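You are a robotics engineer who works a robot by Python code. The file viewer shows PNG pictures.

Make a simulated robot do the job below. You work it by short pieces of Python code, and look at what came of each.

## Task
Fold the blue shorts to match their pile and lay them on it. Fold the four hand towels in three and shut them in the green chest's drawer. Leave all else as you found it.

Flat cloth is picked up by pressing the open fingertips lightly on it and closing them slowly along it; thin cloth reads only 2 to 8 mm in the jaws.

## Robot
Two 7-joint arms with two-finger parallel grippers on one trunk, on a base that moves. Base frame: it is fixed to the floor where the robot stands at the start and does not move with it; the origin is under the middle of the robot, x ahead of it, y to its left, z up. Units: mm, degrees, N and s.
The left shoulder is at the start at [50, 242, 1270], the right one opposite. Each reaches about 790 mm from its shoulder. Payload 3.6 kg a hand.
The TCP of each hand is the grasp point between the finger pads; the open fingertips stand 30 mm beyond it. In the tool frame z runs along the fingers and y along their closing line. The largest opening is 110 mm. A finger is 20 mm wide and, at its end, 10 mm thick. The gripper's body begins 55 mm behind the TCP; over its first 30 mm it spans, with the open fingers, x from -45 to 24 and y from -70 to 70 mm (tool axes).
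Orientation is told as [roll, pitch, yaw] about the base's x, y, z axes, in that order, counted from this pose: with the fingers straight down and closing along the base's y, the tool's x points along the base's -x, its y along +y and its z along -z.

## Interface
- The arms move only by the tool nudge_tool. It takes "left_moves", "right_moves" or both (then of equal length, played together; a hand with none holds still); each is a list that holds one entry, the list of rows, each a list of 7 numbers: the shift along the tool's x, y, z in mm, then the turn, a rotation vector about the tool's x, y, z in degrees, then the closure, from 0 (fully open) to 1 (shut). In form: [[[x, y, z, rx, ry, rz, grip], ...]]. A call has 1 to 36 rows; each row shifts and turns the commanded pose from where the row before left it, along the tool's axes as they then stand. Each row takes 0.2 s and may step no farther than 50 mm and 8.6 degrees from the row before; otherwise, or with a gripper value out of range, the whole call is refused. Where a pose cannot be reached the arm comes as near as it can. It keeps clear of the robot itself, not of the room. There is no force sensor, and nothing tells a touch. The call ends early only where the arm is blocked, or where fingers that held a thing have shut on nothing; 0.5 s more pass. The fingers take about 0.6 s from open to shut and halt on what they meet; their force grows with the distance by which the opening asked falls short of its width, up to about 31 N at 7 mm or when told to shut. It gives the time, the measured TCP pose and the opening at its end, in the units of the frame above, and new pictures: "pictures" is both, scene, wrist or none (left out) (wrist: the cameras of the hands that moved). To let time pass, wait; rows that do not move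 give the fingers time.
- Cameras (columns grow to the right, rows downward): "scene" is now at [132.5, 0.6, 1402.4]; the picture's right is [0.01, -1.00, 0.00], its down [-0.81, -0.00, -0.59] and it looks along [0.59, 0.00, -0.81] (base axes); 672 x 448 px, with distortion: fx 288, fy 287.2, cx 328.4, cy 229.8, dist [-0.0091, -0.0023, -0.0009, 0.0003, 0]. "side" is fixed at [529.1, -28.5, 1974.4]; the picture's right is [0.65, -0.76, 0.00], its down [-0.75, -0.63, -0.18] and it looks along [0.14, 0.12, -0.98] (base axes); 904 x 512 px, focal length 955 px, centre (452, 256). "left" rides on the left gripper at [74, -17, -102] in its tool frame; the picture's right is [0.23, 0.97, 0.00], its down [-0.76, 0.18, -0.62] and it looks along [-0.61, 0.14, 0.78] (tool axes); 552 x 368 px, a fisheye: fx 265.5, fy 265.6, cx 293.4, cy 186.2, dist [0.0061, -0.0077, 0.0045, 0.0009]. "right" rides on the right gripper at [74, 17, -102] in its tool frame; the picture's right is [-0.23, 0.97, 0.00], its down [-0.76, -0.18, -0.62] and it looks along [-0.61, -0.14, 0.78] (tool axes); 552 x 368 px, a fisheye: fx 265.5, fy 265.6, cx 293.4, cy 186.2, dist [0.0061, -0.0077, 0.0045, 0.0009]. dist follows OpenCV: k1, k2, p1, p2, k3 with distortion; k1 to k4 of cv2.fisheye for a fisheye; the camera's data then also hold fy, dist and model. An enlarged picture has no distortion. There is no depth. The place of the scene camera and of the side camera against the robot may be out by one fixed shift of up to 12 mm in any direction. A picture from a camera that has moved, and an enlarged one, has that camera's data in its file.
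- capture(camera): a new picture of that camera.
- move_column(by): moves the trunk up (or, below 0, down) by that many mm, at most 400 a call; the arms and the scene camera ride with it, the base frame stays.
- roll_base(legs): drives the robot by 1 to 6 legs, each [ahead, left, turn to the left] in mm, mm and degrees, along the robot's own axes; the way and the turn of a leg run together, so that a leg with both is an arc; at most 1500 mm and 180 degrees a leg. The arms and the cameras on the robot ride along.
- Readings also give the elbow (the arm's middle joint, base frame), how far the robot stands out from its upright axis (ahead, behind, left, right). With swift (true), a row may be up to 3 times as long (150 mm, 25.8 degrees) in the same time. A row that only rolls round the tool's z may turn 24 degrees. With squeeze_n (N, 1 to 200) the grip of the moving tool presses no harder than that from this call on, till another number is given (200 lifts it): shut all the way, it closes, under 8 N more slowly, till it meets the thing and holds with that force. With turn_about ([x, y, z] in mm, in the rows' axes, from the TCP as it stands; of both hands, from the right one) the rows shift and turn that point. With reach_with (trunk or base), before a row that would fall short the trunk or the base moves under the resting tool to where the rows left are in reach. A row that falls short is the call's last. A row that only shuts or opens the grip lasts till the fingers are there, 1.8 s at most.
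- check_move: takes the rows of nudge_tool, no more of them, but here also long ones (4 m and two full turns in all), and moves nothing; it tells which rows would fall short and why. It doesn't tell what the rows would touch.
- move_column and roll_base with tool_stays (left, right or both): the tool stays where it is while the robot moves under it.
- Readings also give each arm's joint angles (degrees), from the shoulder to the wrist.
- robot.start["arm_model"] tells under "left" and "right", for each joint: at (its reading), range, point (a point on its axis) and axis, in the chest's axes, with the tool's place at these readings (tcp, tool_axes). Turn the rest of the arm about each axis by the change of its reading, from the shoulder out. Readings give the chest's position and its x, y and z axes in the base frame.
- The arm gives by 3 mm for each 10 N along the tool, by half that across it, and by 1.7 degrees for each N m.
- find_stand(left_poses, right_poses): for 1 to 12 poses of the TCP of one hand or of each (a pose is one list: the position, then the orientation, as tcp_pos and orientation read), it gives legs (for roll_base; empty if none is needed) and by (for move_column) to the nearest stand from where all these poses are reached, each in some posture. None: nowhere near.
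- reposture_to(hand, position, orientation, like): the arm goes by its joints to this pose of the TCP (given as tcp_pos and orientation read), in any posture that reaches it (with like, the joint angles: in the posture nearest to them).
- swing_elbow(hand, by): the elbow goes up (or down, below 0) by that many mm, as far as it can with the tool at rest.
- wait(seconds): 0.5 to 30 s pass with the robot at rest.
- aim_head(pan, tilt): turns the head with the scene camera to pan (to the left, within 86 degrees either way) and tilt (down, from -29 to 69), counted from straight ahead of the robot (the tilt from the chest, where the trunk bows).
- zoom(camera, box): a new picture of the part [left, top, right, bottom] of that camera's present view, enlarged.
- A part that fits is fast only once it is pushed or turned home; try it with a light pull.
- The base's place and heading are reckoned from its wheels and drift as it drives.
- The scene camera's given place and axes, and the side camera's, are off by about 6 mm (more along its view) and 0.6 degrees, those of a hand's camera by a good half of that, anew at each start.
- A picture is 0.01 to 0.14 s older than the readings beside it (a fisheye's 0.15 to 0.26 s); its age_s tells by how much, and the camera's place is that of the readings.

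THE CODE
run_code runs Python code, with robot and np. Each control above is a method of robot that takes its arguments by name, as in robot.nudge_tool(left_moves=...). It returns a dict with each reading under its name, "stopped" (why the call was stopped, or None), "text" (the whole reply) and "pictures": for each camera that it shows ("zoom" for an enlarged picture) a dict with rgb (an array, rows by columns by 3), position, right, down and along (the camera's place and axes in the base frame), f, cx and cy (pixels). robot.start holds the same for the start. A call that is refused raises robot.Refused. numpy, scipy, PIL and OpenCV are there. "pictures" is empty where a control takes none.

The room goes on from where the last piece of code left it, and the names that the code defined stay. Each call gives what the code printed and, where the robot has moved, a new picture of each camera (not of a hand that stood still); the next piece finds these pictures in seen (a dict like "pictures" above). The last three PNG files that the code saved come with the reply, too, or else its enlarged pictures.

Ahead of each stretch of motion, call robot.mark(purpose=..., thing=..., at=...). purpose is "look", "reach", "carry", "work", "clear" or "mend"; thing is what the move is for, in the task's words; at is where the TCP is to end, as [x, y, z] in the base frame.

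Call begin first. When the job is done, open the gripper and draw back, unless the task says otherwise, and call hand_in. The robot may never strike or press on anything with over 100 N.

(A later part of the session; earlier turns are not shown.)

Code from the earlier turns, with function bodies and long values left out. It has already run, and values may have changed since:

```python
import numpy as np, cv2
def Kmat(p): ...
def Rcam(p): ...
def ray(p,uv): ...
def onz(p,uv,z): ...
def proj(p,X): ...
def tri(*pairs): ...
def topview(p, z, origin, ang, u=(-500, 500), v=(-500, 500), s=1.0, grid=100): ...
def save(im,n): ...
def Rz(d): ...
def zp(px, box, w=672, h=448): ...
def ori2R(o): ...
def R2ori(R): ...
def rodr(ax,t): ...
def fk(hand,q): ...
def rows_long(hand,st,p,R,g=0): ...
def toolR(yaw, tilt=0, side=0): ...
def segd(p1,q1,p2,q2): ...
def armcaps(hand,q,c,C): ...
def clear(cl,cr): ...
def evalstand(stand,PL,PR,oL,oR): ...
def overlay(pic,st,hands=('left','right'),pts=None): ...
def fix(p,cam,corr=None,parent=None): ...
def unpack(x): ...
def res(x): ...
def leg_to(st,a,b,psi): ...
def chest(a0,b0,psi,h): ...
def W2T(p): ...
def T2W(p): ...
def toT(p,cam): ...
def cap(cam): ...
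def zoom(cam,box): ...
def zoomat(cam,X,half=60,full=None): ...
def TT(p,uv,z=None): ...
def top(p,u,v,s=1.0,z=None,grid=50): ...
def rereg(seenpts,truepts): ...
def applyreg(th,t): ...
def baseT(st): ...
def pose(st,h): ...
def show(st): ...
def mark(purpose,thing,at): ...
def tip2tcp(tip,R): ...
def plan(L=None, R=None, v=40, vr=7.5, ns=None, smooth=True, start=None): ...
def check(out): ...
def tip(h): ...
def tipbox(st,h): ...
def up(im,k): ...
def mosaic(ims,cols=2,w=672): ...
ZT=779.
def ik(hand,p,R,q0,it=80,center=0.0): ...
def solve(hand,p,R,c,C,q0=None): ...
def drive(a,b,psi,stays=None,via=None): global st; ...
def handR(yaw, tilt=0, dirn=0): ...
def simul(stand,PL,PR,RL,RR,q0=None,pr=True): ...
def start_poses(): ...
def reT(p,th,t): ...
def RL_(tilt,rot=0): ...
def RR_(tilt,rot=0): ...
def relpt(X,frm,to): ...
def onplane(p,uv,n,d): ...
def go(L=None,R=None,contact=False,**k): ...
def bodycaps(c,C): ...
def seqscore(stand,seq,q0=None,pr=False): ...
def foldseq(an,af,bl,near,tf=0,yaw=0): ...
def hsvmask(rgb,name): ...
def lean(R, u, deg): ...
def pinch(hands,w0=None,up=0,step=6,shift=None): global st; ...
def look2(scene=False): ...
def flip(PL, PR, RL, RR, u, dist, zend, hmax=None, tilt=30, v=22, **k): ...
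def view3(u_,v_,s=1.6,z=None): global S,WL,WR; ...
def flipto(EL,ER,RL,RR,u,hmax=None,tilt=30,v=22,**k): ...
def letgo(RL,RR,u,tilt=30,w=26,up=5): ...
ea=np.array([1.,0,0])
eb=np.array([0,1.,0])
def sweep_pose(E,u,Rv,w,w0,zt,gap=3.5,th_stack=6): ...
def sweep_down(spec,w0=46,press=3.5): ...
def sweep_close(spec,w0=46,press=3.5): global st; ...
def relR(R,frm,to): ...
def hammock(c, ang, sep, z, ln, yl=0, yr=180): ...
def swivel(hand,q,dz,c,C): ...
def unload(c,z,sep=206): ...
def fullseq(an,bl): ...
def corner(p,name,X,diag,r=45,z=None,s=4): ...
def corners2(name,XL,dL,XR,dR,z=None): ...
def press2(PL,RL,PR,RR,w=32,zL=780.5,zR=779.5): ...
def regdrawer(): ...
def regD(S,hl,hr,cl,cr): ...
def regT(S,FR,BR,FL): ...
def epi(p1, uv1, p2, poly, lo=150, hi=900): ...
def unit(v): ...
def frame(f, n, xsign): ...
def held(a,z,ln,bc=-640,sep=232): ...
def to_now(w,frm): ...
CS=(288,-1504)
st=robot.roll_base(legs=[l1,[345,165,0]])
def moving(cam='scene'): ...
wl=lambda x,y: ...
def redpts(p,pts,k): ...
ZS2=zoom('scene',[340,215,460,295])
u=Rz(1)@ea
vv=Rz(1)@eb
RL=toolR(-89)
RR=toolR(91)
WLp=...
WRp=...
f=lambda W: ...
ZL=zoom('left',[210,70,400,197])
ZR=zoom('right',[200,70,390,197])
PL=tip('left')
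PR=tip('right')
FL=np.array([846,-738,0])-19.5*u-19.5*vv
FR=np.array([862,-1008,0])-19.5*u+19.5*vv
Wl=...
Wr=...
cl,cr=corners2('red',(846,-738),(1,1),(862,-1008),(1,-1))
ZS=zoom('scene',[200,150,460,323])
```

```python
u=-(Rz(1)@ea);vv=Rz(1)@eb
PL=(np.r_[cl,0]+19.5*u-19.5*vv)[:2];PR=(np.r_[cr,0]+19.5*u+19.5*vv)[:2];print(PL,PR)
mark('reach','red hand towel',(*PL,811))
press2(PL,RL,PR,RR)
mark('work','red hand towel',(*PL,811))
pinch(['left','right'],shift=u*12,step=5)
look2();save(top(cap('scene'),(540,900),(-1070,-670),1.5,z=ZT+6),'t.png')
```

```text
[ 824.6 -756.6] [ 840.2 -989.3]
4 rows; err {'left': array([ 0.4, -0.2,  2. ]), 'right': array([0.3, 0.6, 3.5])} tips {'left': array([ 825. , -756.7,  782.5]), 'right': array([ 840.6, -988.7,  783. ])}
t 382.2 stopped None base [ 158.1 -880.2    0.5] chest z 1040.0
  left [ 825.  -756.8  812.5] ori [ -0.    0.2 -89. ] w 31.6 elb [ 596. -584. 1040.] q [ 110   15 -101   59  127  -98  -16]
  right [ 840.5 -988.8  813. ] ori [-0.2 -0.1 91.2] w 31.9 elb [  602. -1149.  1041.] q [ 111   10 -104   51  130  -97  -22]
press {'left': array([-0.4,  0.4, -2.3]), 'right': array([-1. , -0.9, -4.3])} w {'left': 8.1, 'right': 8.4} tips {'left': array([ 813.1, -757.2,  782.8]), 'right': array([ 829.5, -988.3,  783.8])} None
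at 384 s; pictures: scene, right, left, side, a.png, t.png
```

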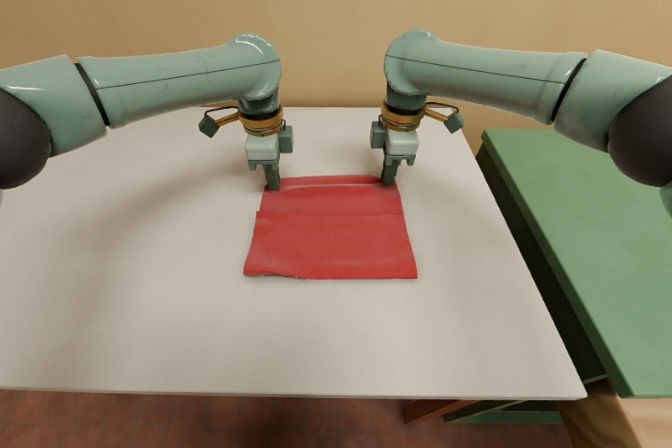

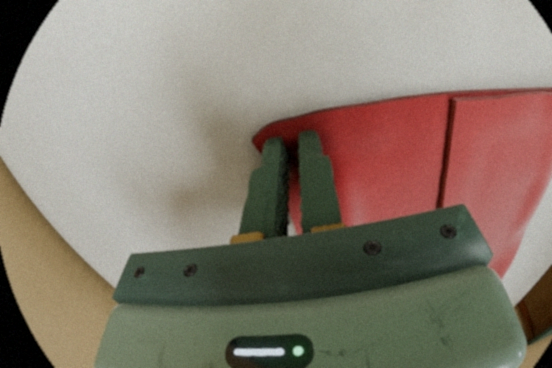

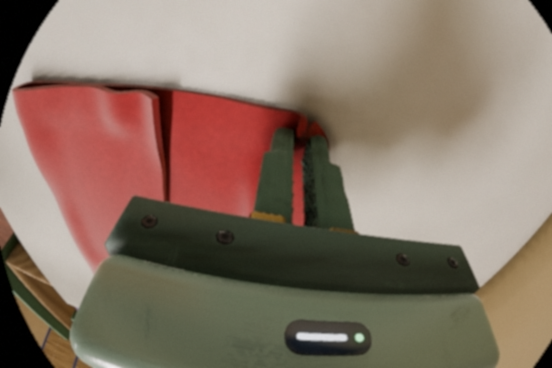

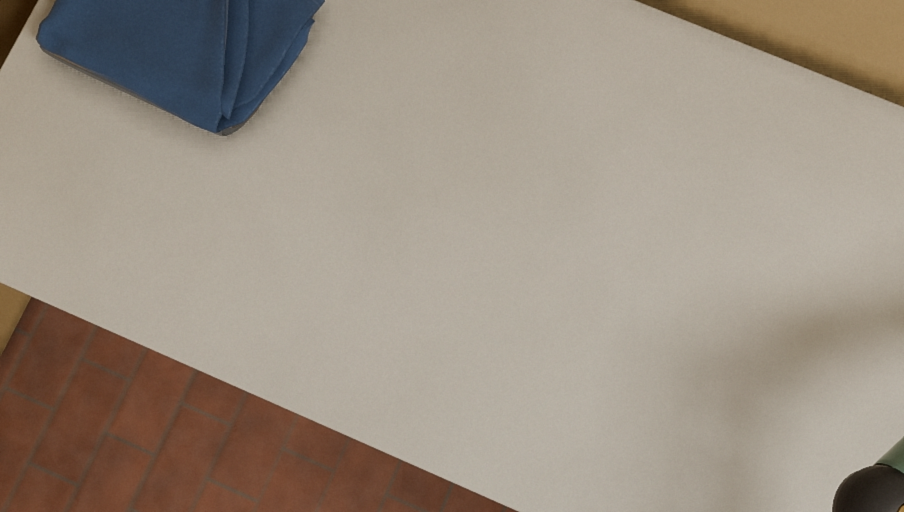

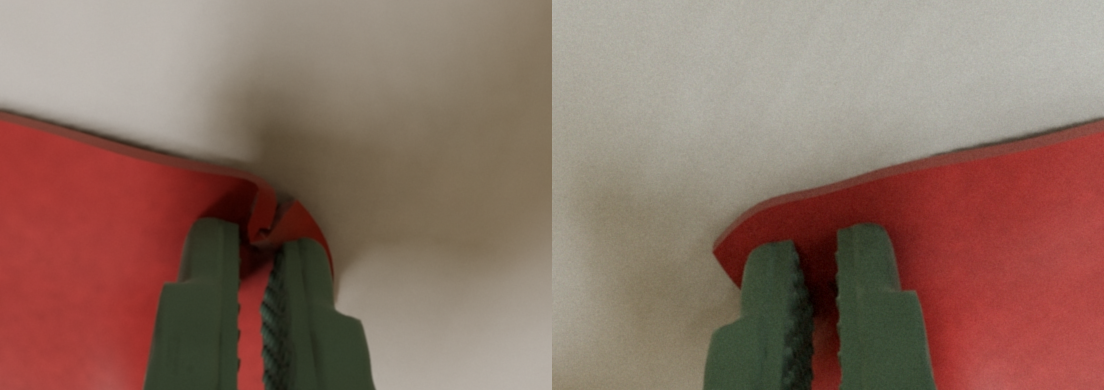

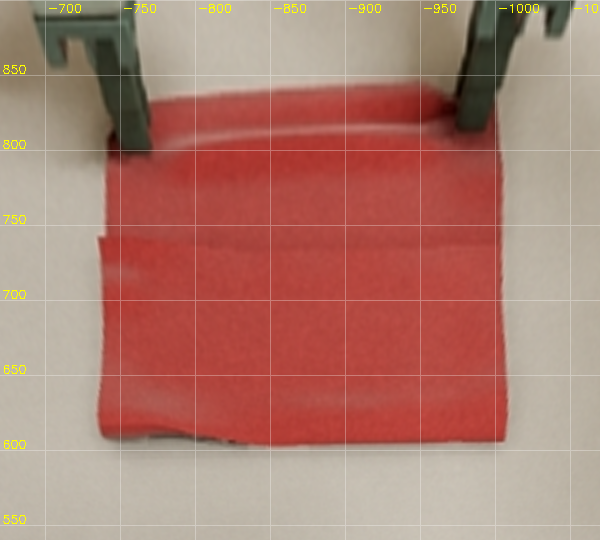

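```python
EL=np.array([655,-757,806.]);ER=np.array([648,-990,806.])
mark('work','red hand towel',EL+[0,0,28])
flipto(EL,ER,RL,RR,u,tilt=24)
view3((520,860),(-1070,-670),1.5,z=ZT+10)
ZL=zoom('left',[180,70,420,230]);ZR=zoom('right',[170,70,410,230]);ZS=zoom('scene',[200,150,460,323]);save(mosaic([ZL['rgb'],ZR['rgb'],ZS['rgb']],cols=3,w=560),'b.png')
```

```text
13 rows; err {'left': array([ 0.2, -0.5,  1.4]), 'right': array([0.1, 0.4, 3.3])} tips {'left': array([ 655.1, -757.8,  807.4]), 'right': array([ 648. , -989.4,  809.2])}
t 386.8 stopped None base [ 158.1 -880.2    0.5] chest z 1039.6
  left [ 643.  -757.8  834.8] ori [ 23.9  -0.3 -89.3] w 8.1 elb [ 552. -481. 1093.] q [ 123   35 -111  131   93  -90   38]
  right [ 635.9 -989.8  836.7] ori [-23.7  -0.1  91.4] w 4.3 elb [  558. -1261.  1118.] q [ 128   31 -116  132   93  -85   38]
at 387 s; pictures: scene, right, left, side, a.png, b.png
```

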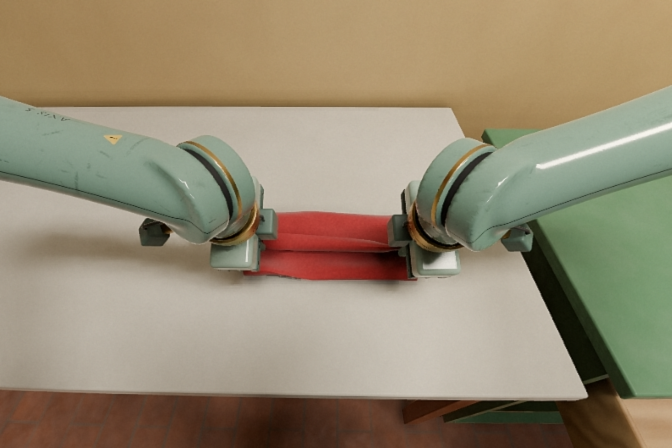

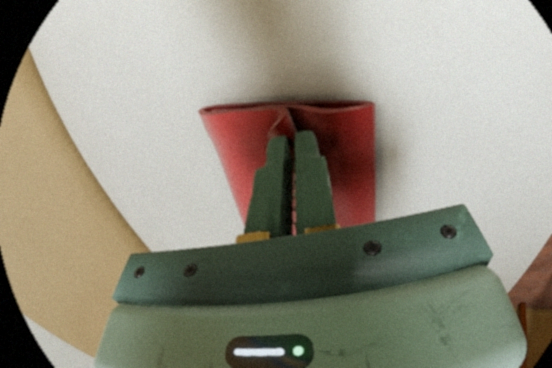

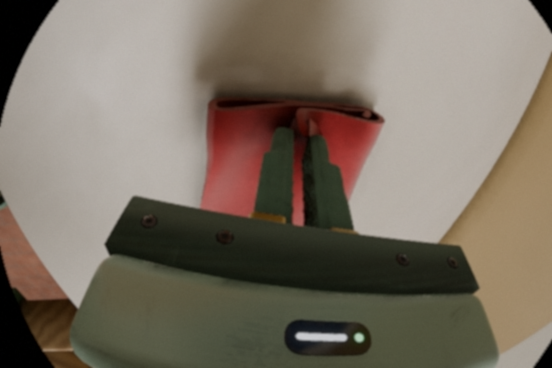

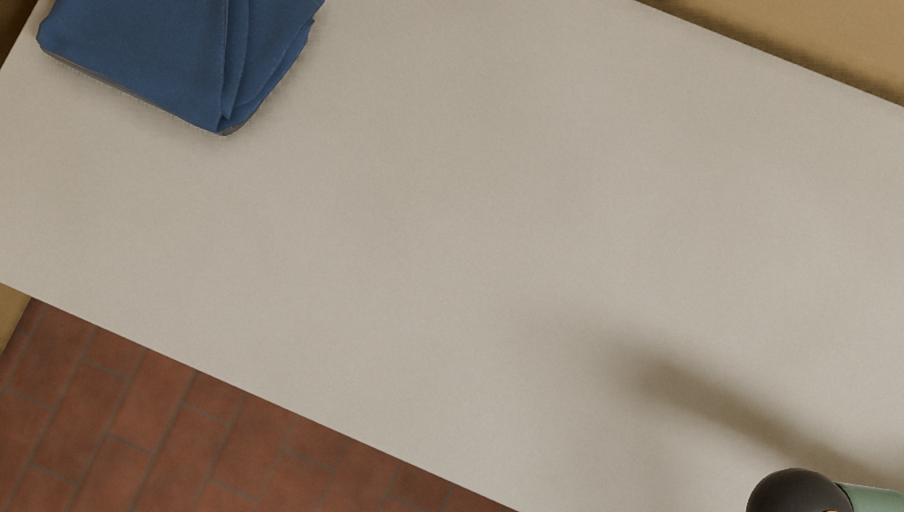

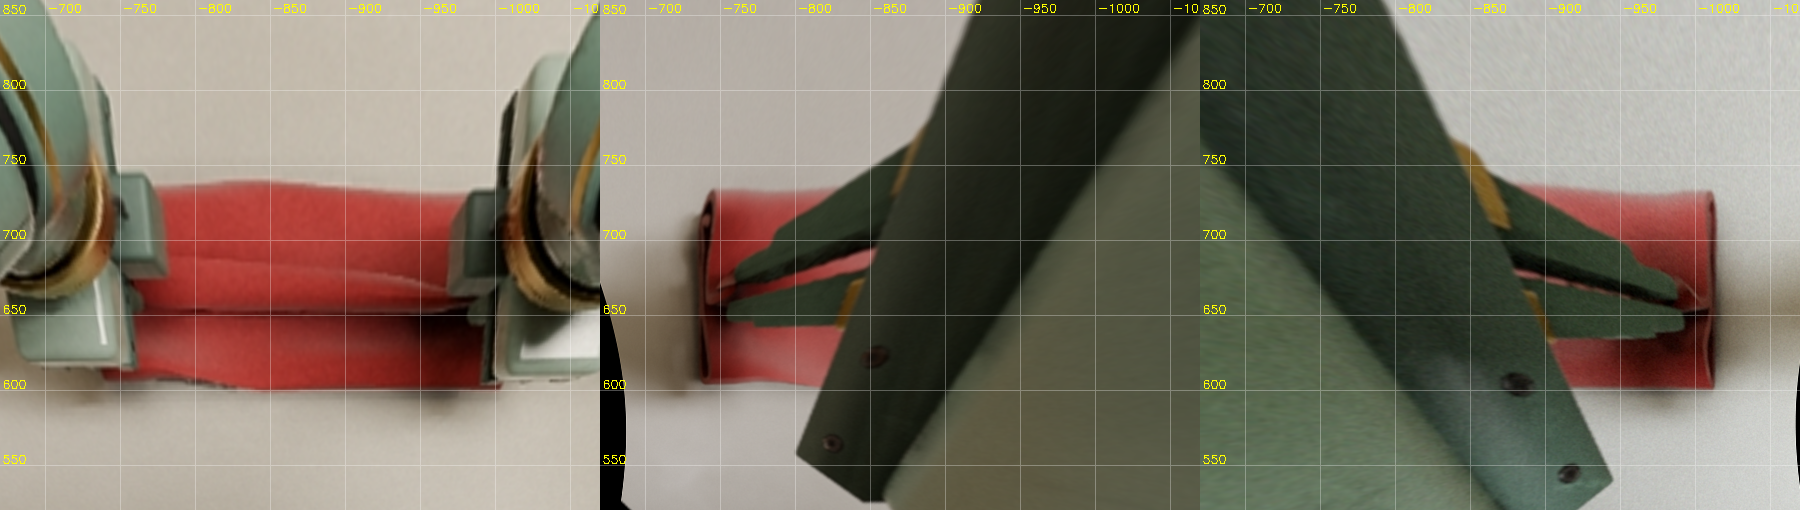

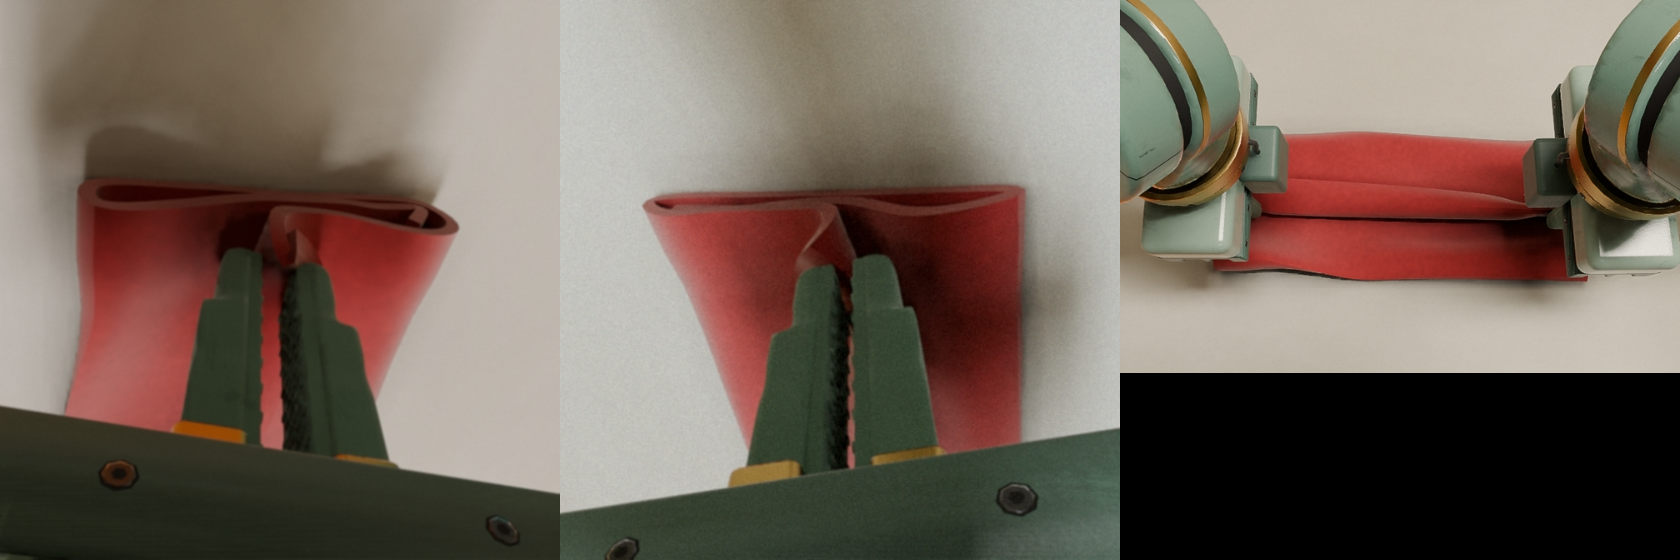

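```python
ang=90.0;e=Rz(ang)@ea
spec={'left':((668,-737),-e,toolR(ang-90),781.5),'right':((667,-1012),e,toolR(ang+90),780.5)}
PL=tip('left');PR=tip('right')
W={'left':[(PL+u*9+[0,0,1],lean(RL,-u,21),26),(PL+u*48+[0,0,6],lean(RL,-u,12),30)],
   'right':[(PR+u*8+[0,0,-1],lean(RR,-u,21),26),(PR+u*46+[0,0,4],lean(RR,-u,12),30)]}
for h,R_,yw in (('left',RL,-89),('right',RR,91)):
    E,u_,Rv,zt=spec[h];c,R=sweep_pose(E,u_,Rv,46,46,zt);c[2]=832
    P=W[h][-1][0]
    W[h]+=[(P+u*4+[0,0,34]+(c-P)*[0.1,0.1,0],toolR(yw+25),40),(c,R,46)]
B=baseT(st);print(seqscore((B[0],B[1],B[2],-230),[(l[0],l[1],r[0],r[1]) for l,r in zip(W['left'],W['right'])]))
mark('clear','red hand towel',W['left'][-1][0]+[0,0,30])
go(L=W['left'],R=W['right'],v=[6,13,22,22],ns=[2,0,0,0])
view3((540,820),(-1070,-670),1.5,z=ZT+10)
ZS=zoom('scene',[200,150,460,323]);save(ZS['rgb'],'b.png')
```

```text
(0, 51, 117, 12, 1060)
18 rows; err {'left': array([ 0.1,  0.4, -0.4]), 'right': array([ 0.2, -1.2, -2. ])} tips {'left': array([ 668. , -756. ,  831.6]), 'right': array([ 667.1, -993.7,  830. ])}
t 390.9 stopped None base [ 158.  -880.2    0.5] chest z 1039.7
  left [ 668.1 -752.9  861.4] ori [-5.9  0.2  0.5] w 45.9 elb [ 540. -491. 1144.] q [ 134   33 -120  110  131  -76   89]
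  right [ 667.2 -996.9  859.8] ori [ -6.1  -0.3 180. ] w 46.2 elb [  557. -1284.  1050.] q [ 112   37  -92  110  126 -101  -75]
at 391 s; pictures: scene, right, left, side, a.png, b.png
```

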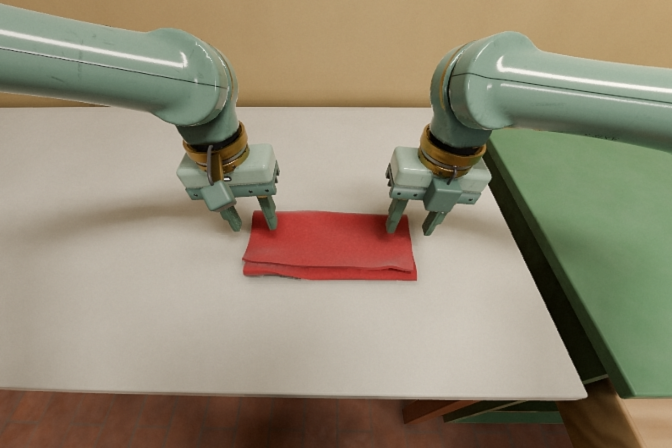

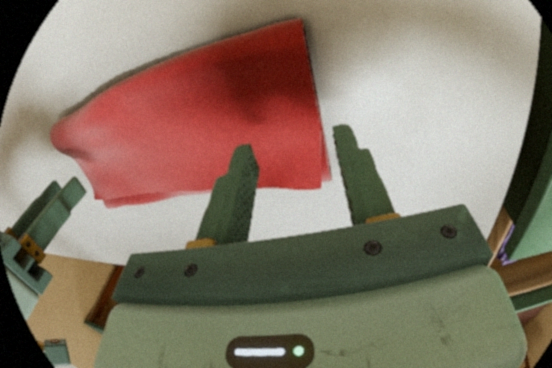

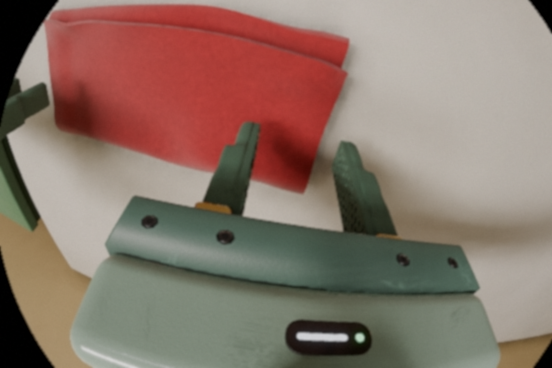

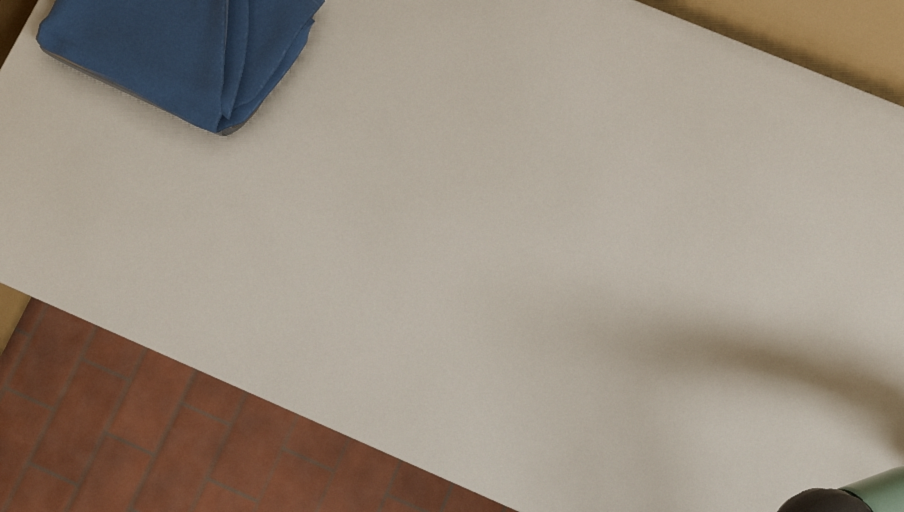

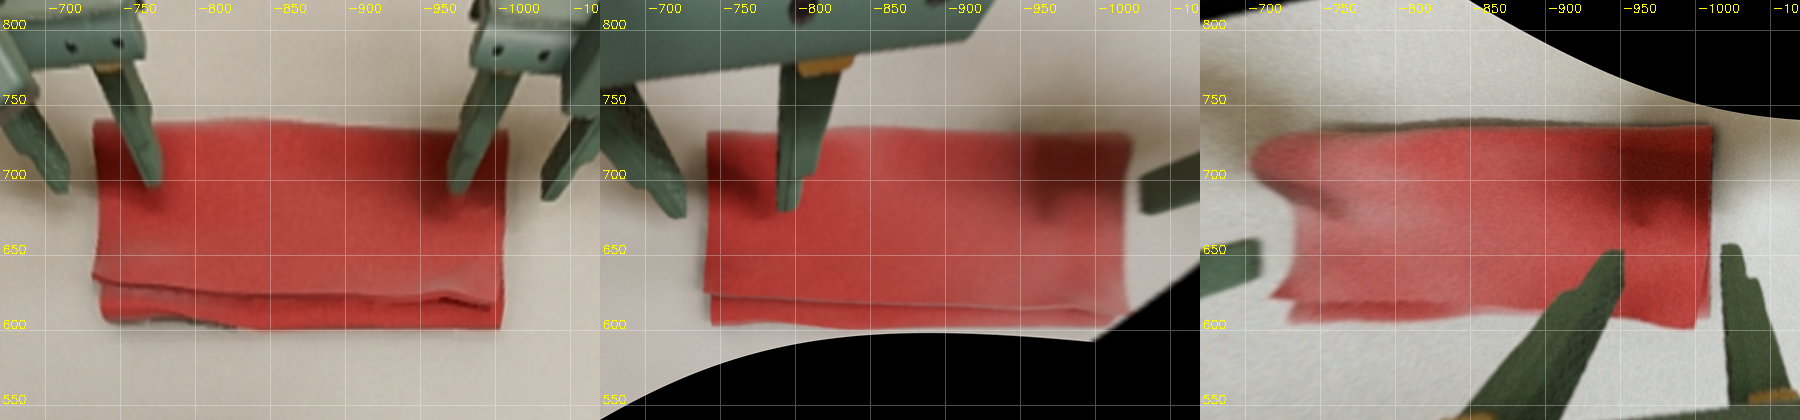

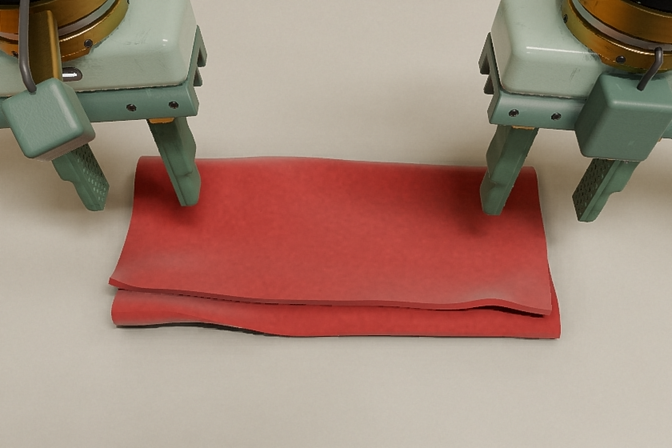

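```python
spec={'left':((668,-737),-e,toolR(ang-90),781.5),'right':((667,-1012),e,toolR(ang+90),780.5)}
mark('reach','red hand towel',(668,-753,815))
sweep_down(spec,w0=46)
mark('work','red hand towel',(668,-767,815))
sweep_close(spec,w0=46)
look2(True)
```

```text
5 rows; err {'left': array([0. , 0.4, 4.3]), 'right': array([0.5, 0.3, 4. ])} tips {'left': array([ 668.2, -756.5,  785.6]), 'right': array([ 667.4, -992.1,  784.3])}
t 392.5 stopped None base [ 158.  -880.2    0.5] chest z 1041.0
  left [ 668.  -752.9  815.4] ori [-6.8 -0.3 -0. ] w 45.9 elb [ 551. -493. 1120.] q [ 129   32 -122  110  122  -69   88]
  right [ 667.5 -995.4  814.1] ori [ -6.4  -0.1 179.9] w 46.2 elb [  557. -1283.  1023.] q [106  36 -93 109 118 -96 -78]
8 rows; err {'left': array([0.1, 0.9, 5.9]), 'right': array([ 0.4, -0.1,  5. ])} tips {'left': array([ 668.2, -772.6,  786.8]), 'right': array([ 667.4, -975.6,  784.9])}
t 394.6 stopped None base [ 158.  -880.2    0.5] chest z 1040.7
  left [ 668.1 -766.   816.1] ori [-12.8  -0.3  -0.1] w 12.7 elb [ 549. -483. 1108.] q [ 126   34 -120  110  121  -65   85]
  right [ 667.4 -982.2  814.2] ori [-12.7   0.  179.8] w 12.7 elb [  553. -1289.  1009.] q [102  38 -90 110 116 -91 -81]
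at 395 s; pictures: scene, right, left, side, a.png
```

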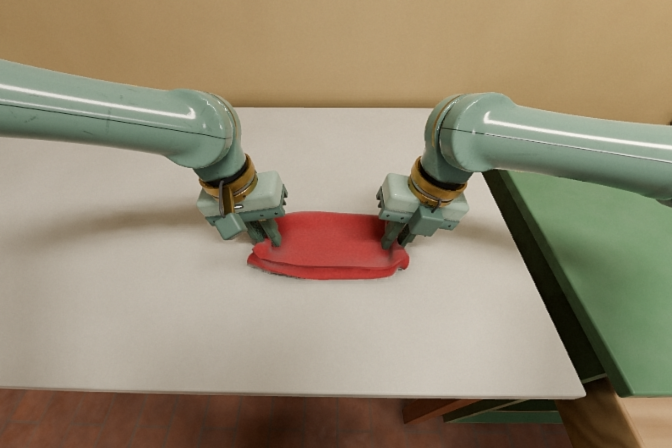

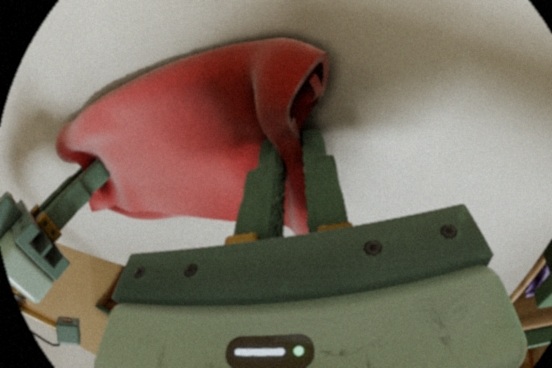

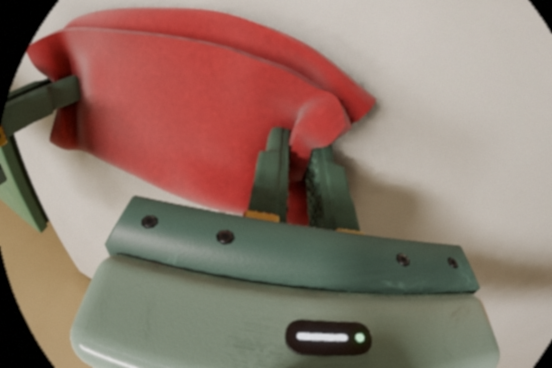

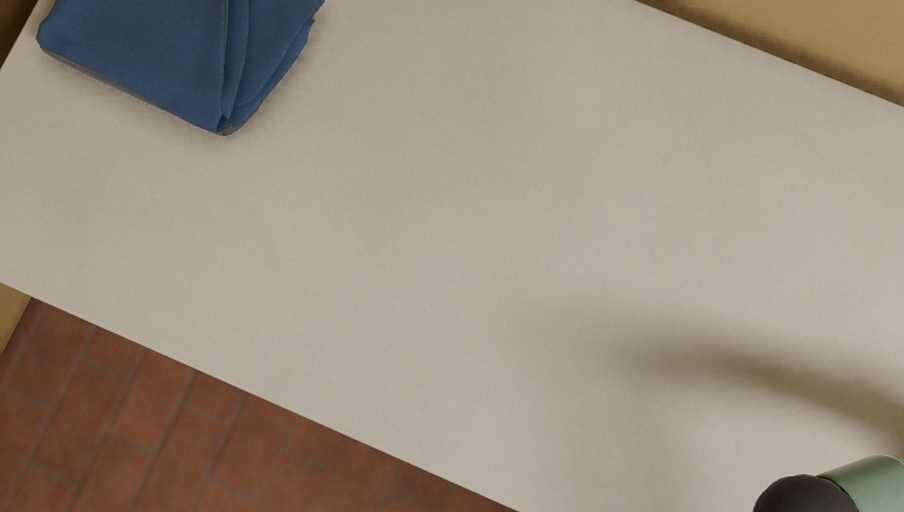

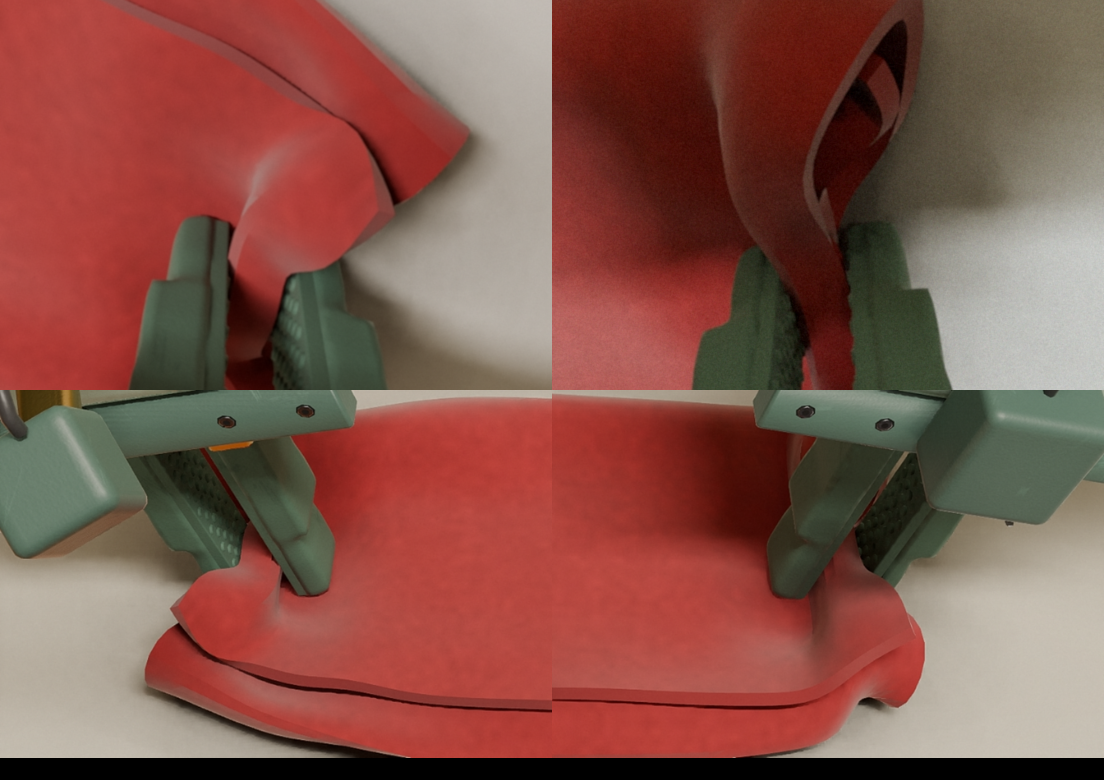

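```python
c0=(tip('left')+tip('right'))/2
H=[hammock(c0,90,203,815,16),hammock((655,-877),90,203,855,22),hammock((640,-879),90,203,890,24)]
mark('carry','red hand towel',(640,-765,917))
go(L=[(*l,0) for l,r in H],R=[(*r,0) for l,r in H],v=[10,16,18])
look2(True)
ZS=zoom('scene',[200,130,460,303]);save(ZS['rgb'],'b.png')
```

```text
10 rows; err {'left': array([ 0.9, -0.7,  0.9]), 'right': array([-0.4,  0.2,  0.2])} tips {'left': array([ 640.6, -778. ,  890.8]), 'right': array([ 639.6, -980.2,  890.2])}
t 397.1 stopped None base [ 158.  -880.2    0.5] chest z 1040.5
  left [ 640.9 -766.   918.3] ori [-23.6   0.4  -0.3] w 12.1 elb [ 505. -437. 1134.] q [ 135   45 -111  117  136  -69   82]
  right [ 639.6 -992.5  917.6] ori [ -24.2    0.1 -179.6] w 12.7 elb [  523. -1331.  1044.] q [109  47 -80 118 130 -91 -82]
at 397 s; pictures: scene, right, left, side, a.png, b.png
```

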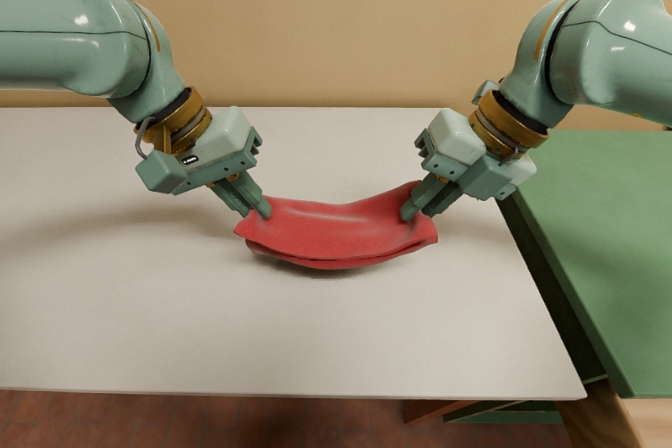

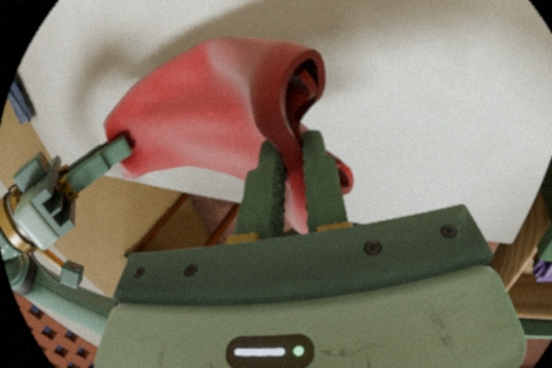

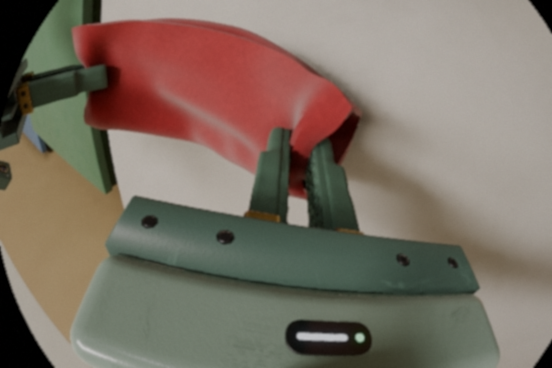

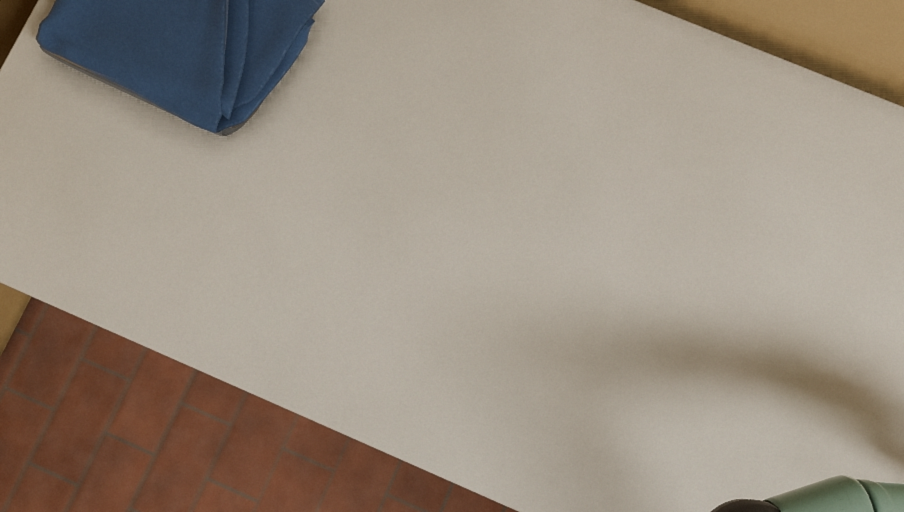

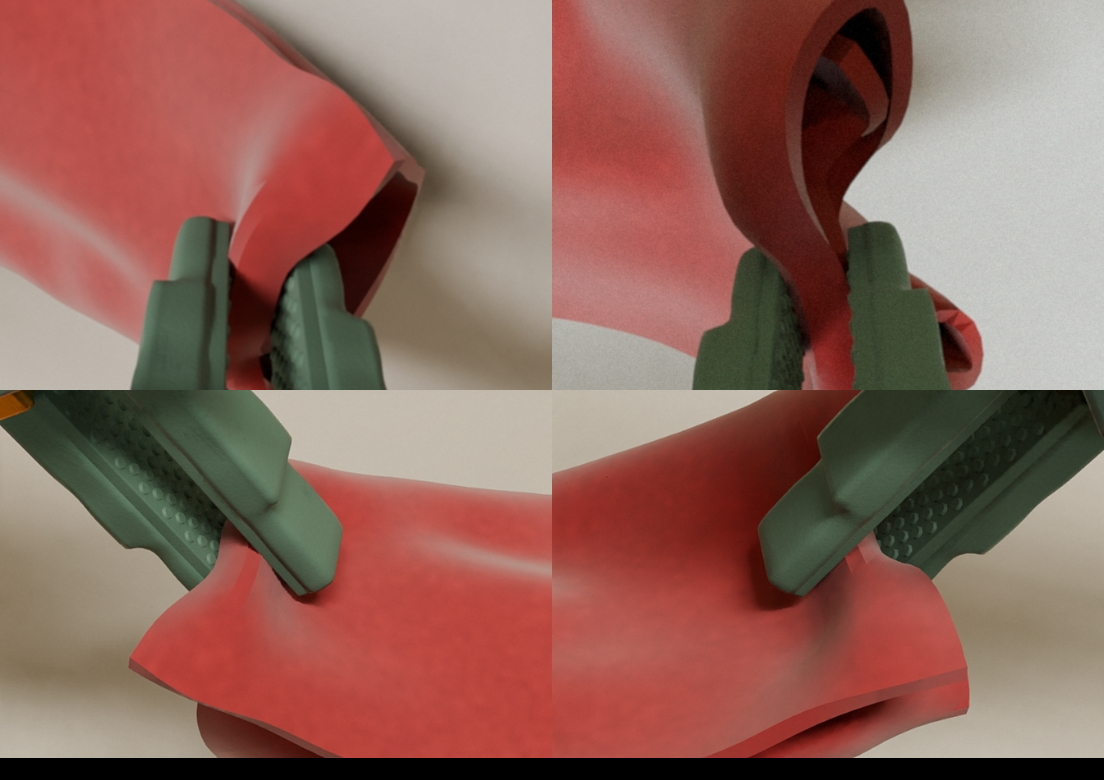

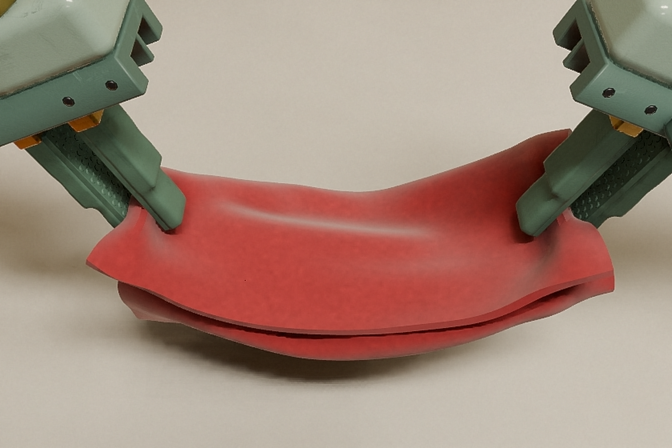

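```python
l1=leg_to(st,-183,-1055,0.0);print(l1)
mark('carry','red hand towel',(300,-1395,917))
st=robot.roll_base(legs=[l1,[0,-452,0]]);show(st)
S=cap('scene');save(up(S['rgb'],2),'s.png')
```

```text
[-341.7484522418302, -173.4092212488579, -0.47454430317116447]
t 402.2 stopped None base [ -190.1 -1515.3    -0.2] chest z 1040.6
  left [  295.2 -1402.9   917.5] ori [-23.7   0.4  -0.7] w 12.1 elb [  163. -1075.  1133.] q [ 135   45 -111  117  136  -69   82]
  right [  292.9 -1629.7   917.9] ori [-24.1   0.1 180. ] w 12.7 elb [  173. -1967.  1044.] q [109  47 -80 118 130 -91 -82]
at 402 s; pictures: scene, right, left, side, s.png
```

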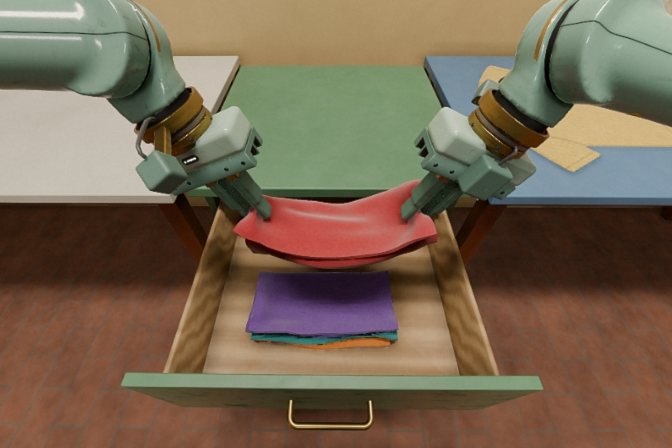

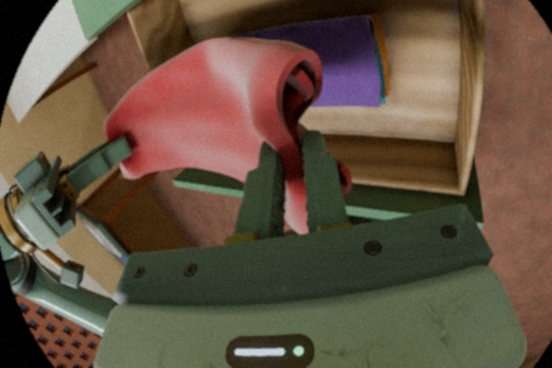

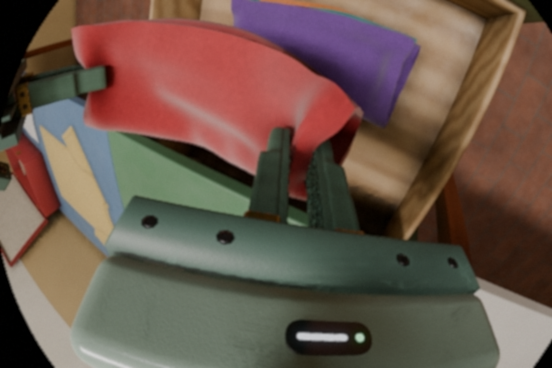

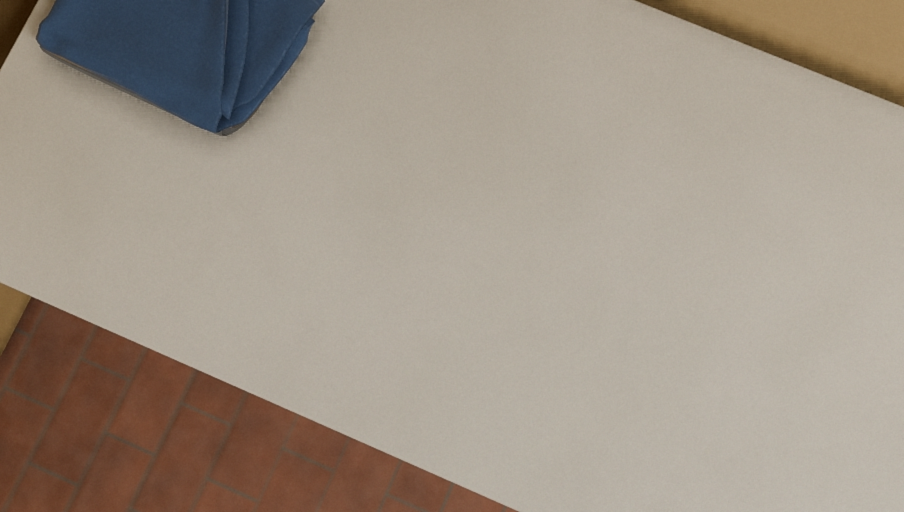

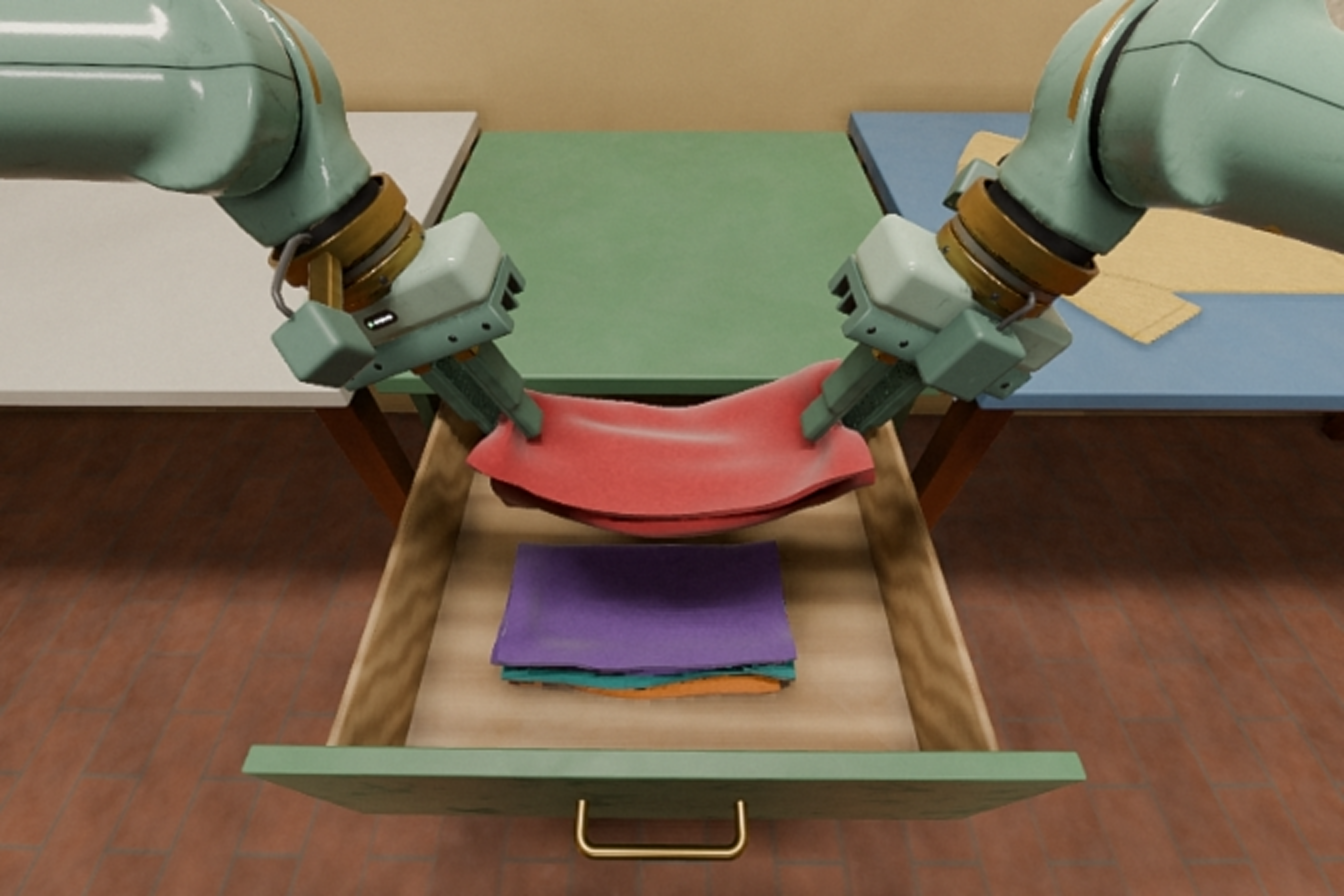

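```python
regD(S,(290,425.5),(371.5,426),(121.5,385),(542.5,389))
S=cap('scene');show(st)
P=TT(S,[(259,272),(388,271),(398,329),(245.5,331)],650);print(P,P.mean(0),CS)
save(top(S,(150,420),(-1720,-1300),2,z=650),'t.png')
```

```text
[[   75.8 -1451.5   670.5]
 [   75.8 -1571.3   670.5]] [[  110.8 -1241.9   768. ]
 [  109.1 -1780.9   768. ]]
th 0.18266708302522972
t 402.2 stopped None base [ -174.9 -1514.3    -0. ] chest z 1040.6
  left [  310.1 -1400.4   917.5] ori [-23.7   0.4  -0.5] w 12.1 elb [  176. -1072.  1133.] q [ 135   45 -111  117  136  -69   82]
  right [  308.5 -1627.2   917.9] ori [ -24.1    0.1 -179.8] w 12.7 elb [  190. -1965.  1044.] q [109  47 -80 118 130 -91 -82]
[[  359.8 -1358.4   650. ]
 [  364.7 -1629.2   650. ]
 [  242.3 -1633.1   650. ]
 [  236.  -1352.9   650. ]] [  300.7 -1493.4   650. ] (288, -1504)
at 402 s; pictures: t.png
```

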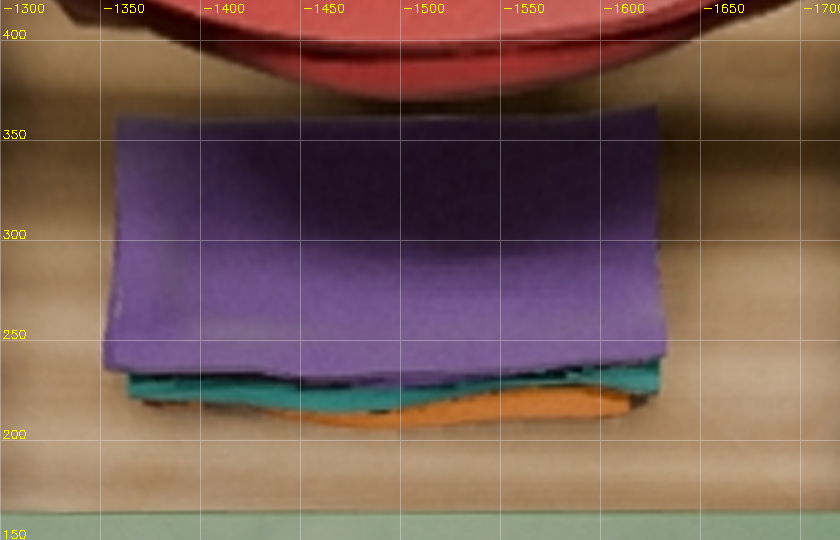

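```python
CS=(289,-1501)
H=[hammock(CS,90,203,z,ln) for z,ln in ((815,20),(725,15))]
mark('carry','red hand towel',(289,-1395,685))
go(L=[(*l,0) for l,r in H],R=[(*r,0) for l,r in H],v=[24,20])
ZS=zoom('scene',[200,220,460,393]);save(ZS['rgb'],'b.png')
```

```text
9 rows; err {'left': array([-0.1, -0.7,  0. ]), 'right': array([-0.4, -0.6,  0.2])} tips {'left': array([  289. , -1400.3,   725. ]), 'right': array([  288.7, -1603. ,   725.2])}
t 404.6 stopped None base [ -174.9 -1514.3    -0. ] chest z 1041.2
  left [  288.9 -1392.5   754. ] ori [-15.1  -0.1  -0. ] w 12.1 elb [  213. -1096.  1070.] q [ 119   39 -123  120  103  -57   93]
  right [  288.6 -1610.9   754.2] ori [-15.2   0.2 180. ] w 12.7 elb [  203. -1937.   964.] q [ 92  40 -90 118 102 -85 -77]
at 405 s; pictures: scene, right, left, side, b.png
```

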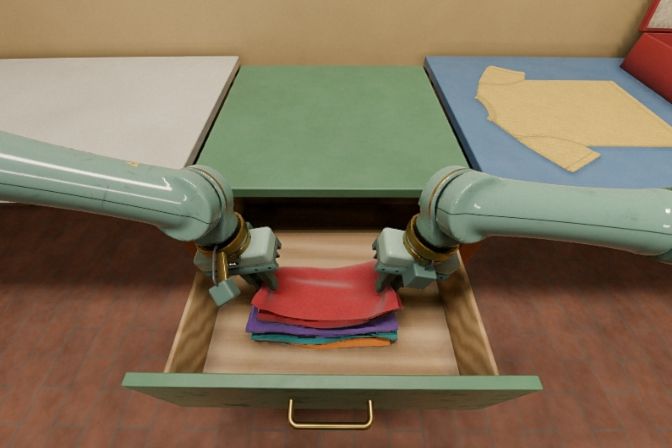

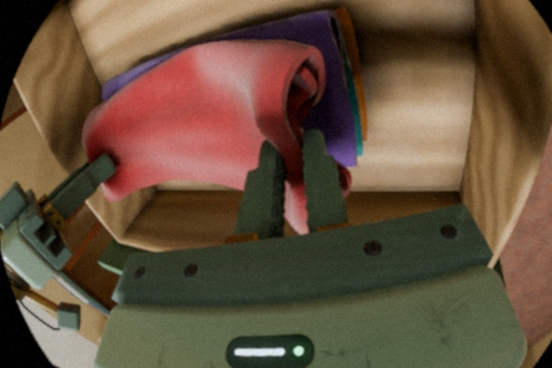

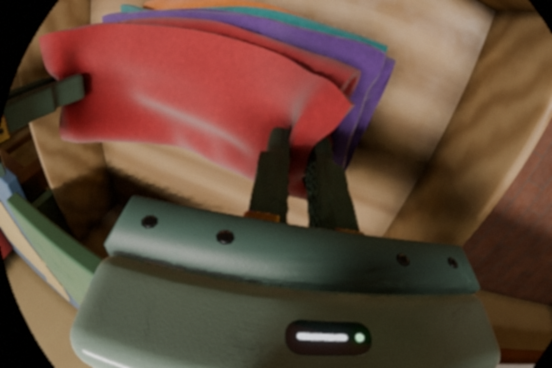

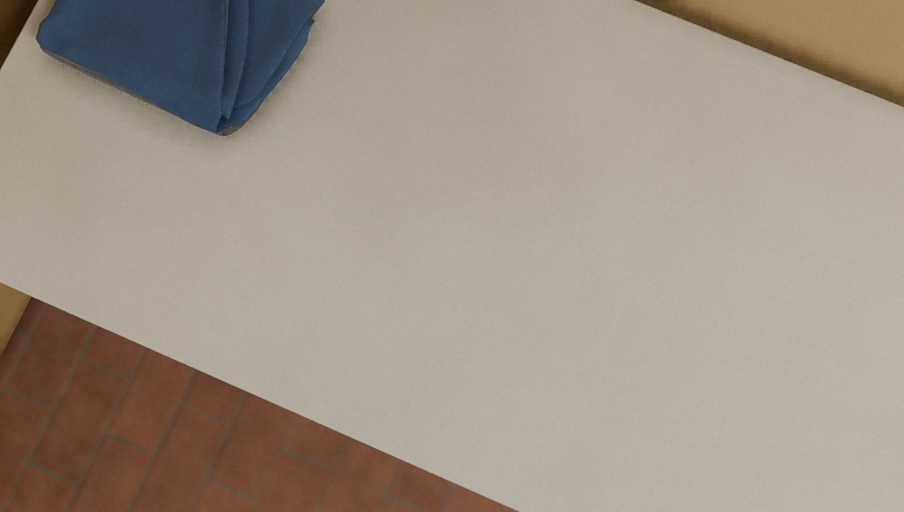

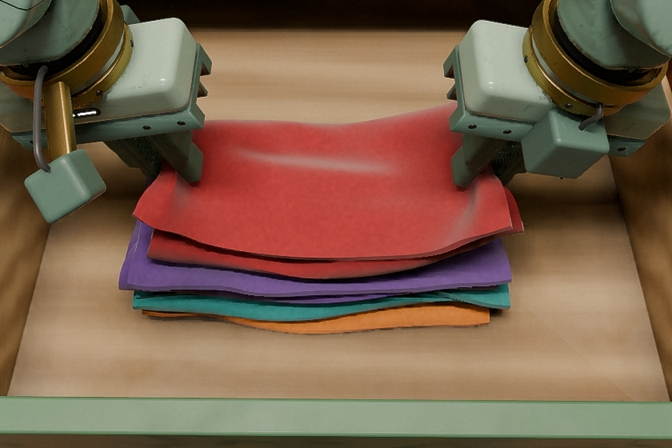

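```python
CS=(288,-1497)
H=[hammock(CS,90,205,z,ln) for z,ln in ((690,12),(657,9))]
mark('carry','red hand towel',(288,-1390,687))
go(L=[(*l,0) for l,r in H],R=[(*r,0) for l,r in H],v=[12,9],contact=True)
ZS=zoom('scene',[200,220,460,393]);save(ZS['rgb'],'b.png');look2()
```

```text
7 rows; err {'left': array([-0.7,  0.8,  1.9]), 'right': array([ 0.3, -0.4,  1.5])} tips {'left': array([  287.3, -1393.6,   658.8]), 'right': array([  288.2, -1600.1,   658.4])}
t 406.5 stopped None base [ -174.9 -1514.3    -0. ] chest z 1041.4
  left [  287.3 -1389.    688.5] ori [-8.7  0.  -0. ] w 12.1 elb [  233. -1126.  1037.] q [ 112   32 -126  114   94  -57   98]
  right [  288.3 -1604.6   688.1] ori [ -8.7  -0.2 179.9] w 12.7 elb [  212. -1907.   934.] q [ 87  34 -95 111  94 -86 -76]
at 407 s; pictures: scene, right, left, side, b.png, a.png
```

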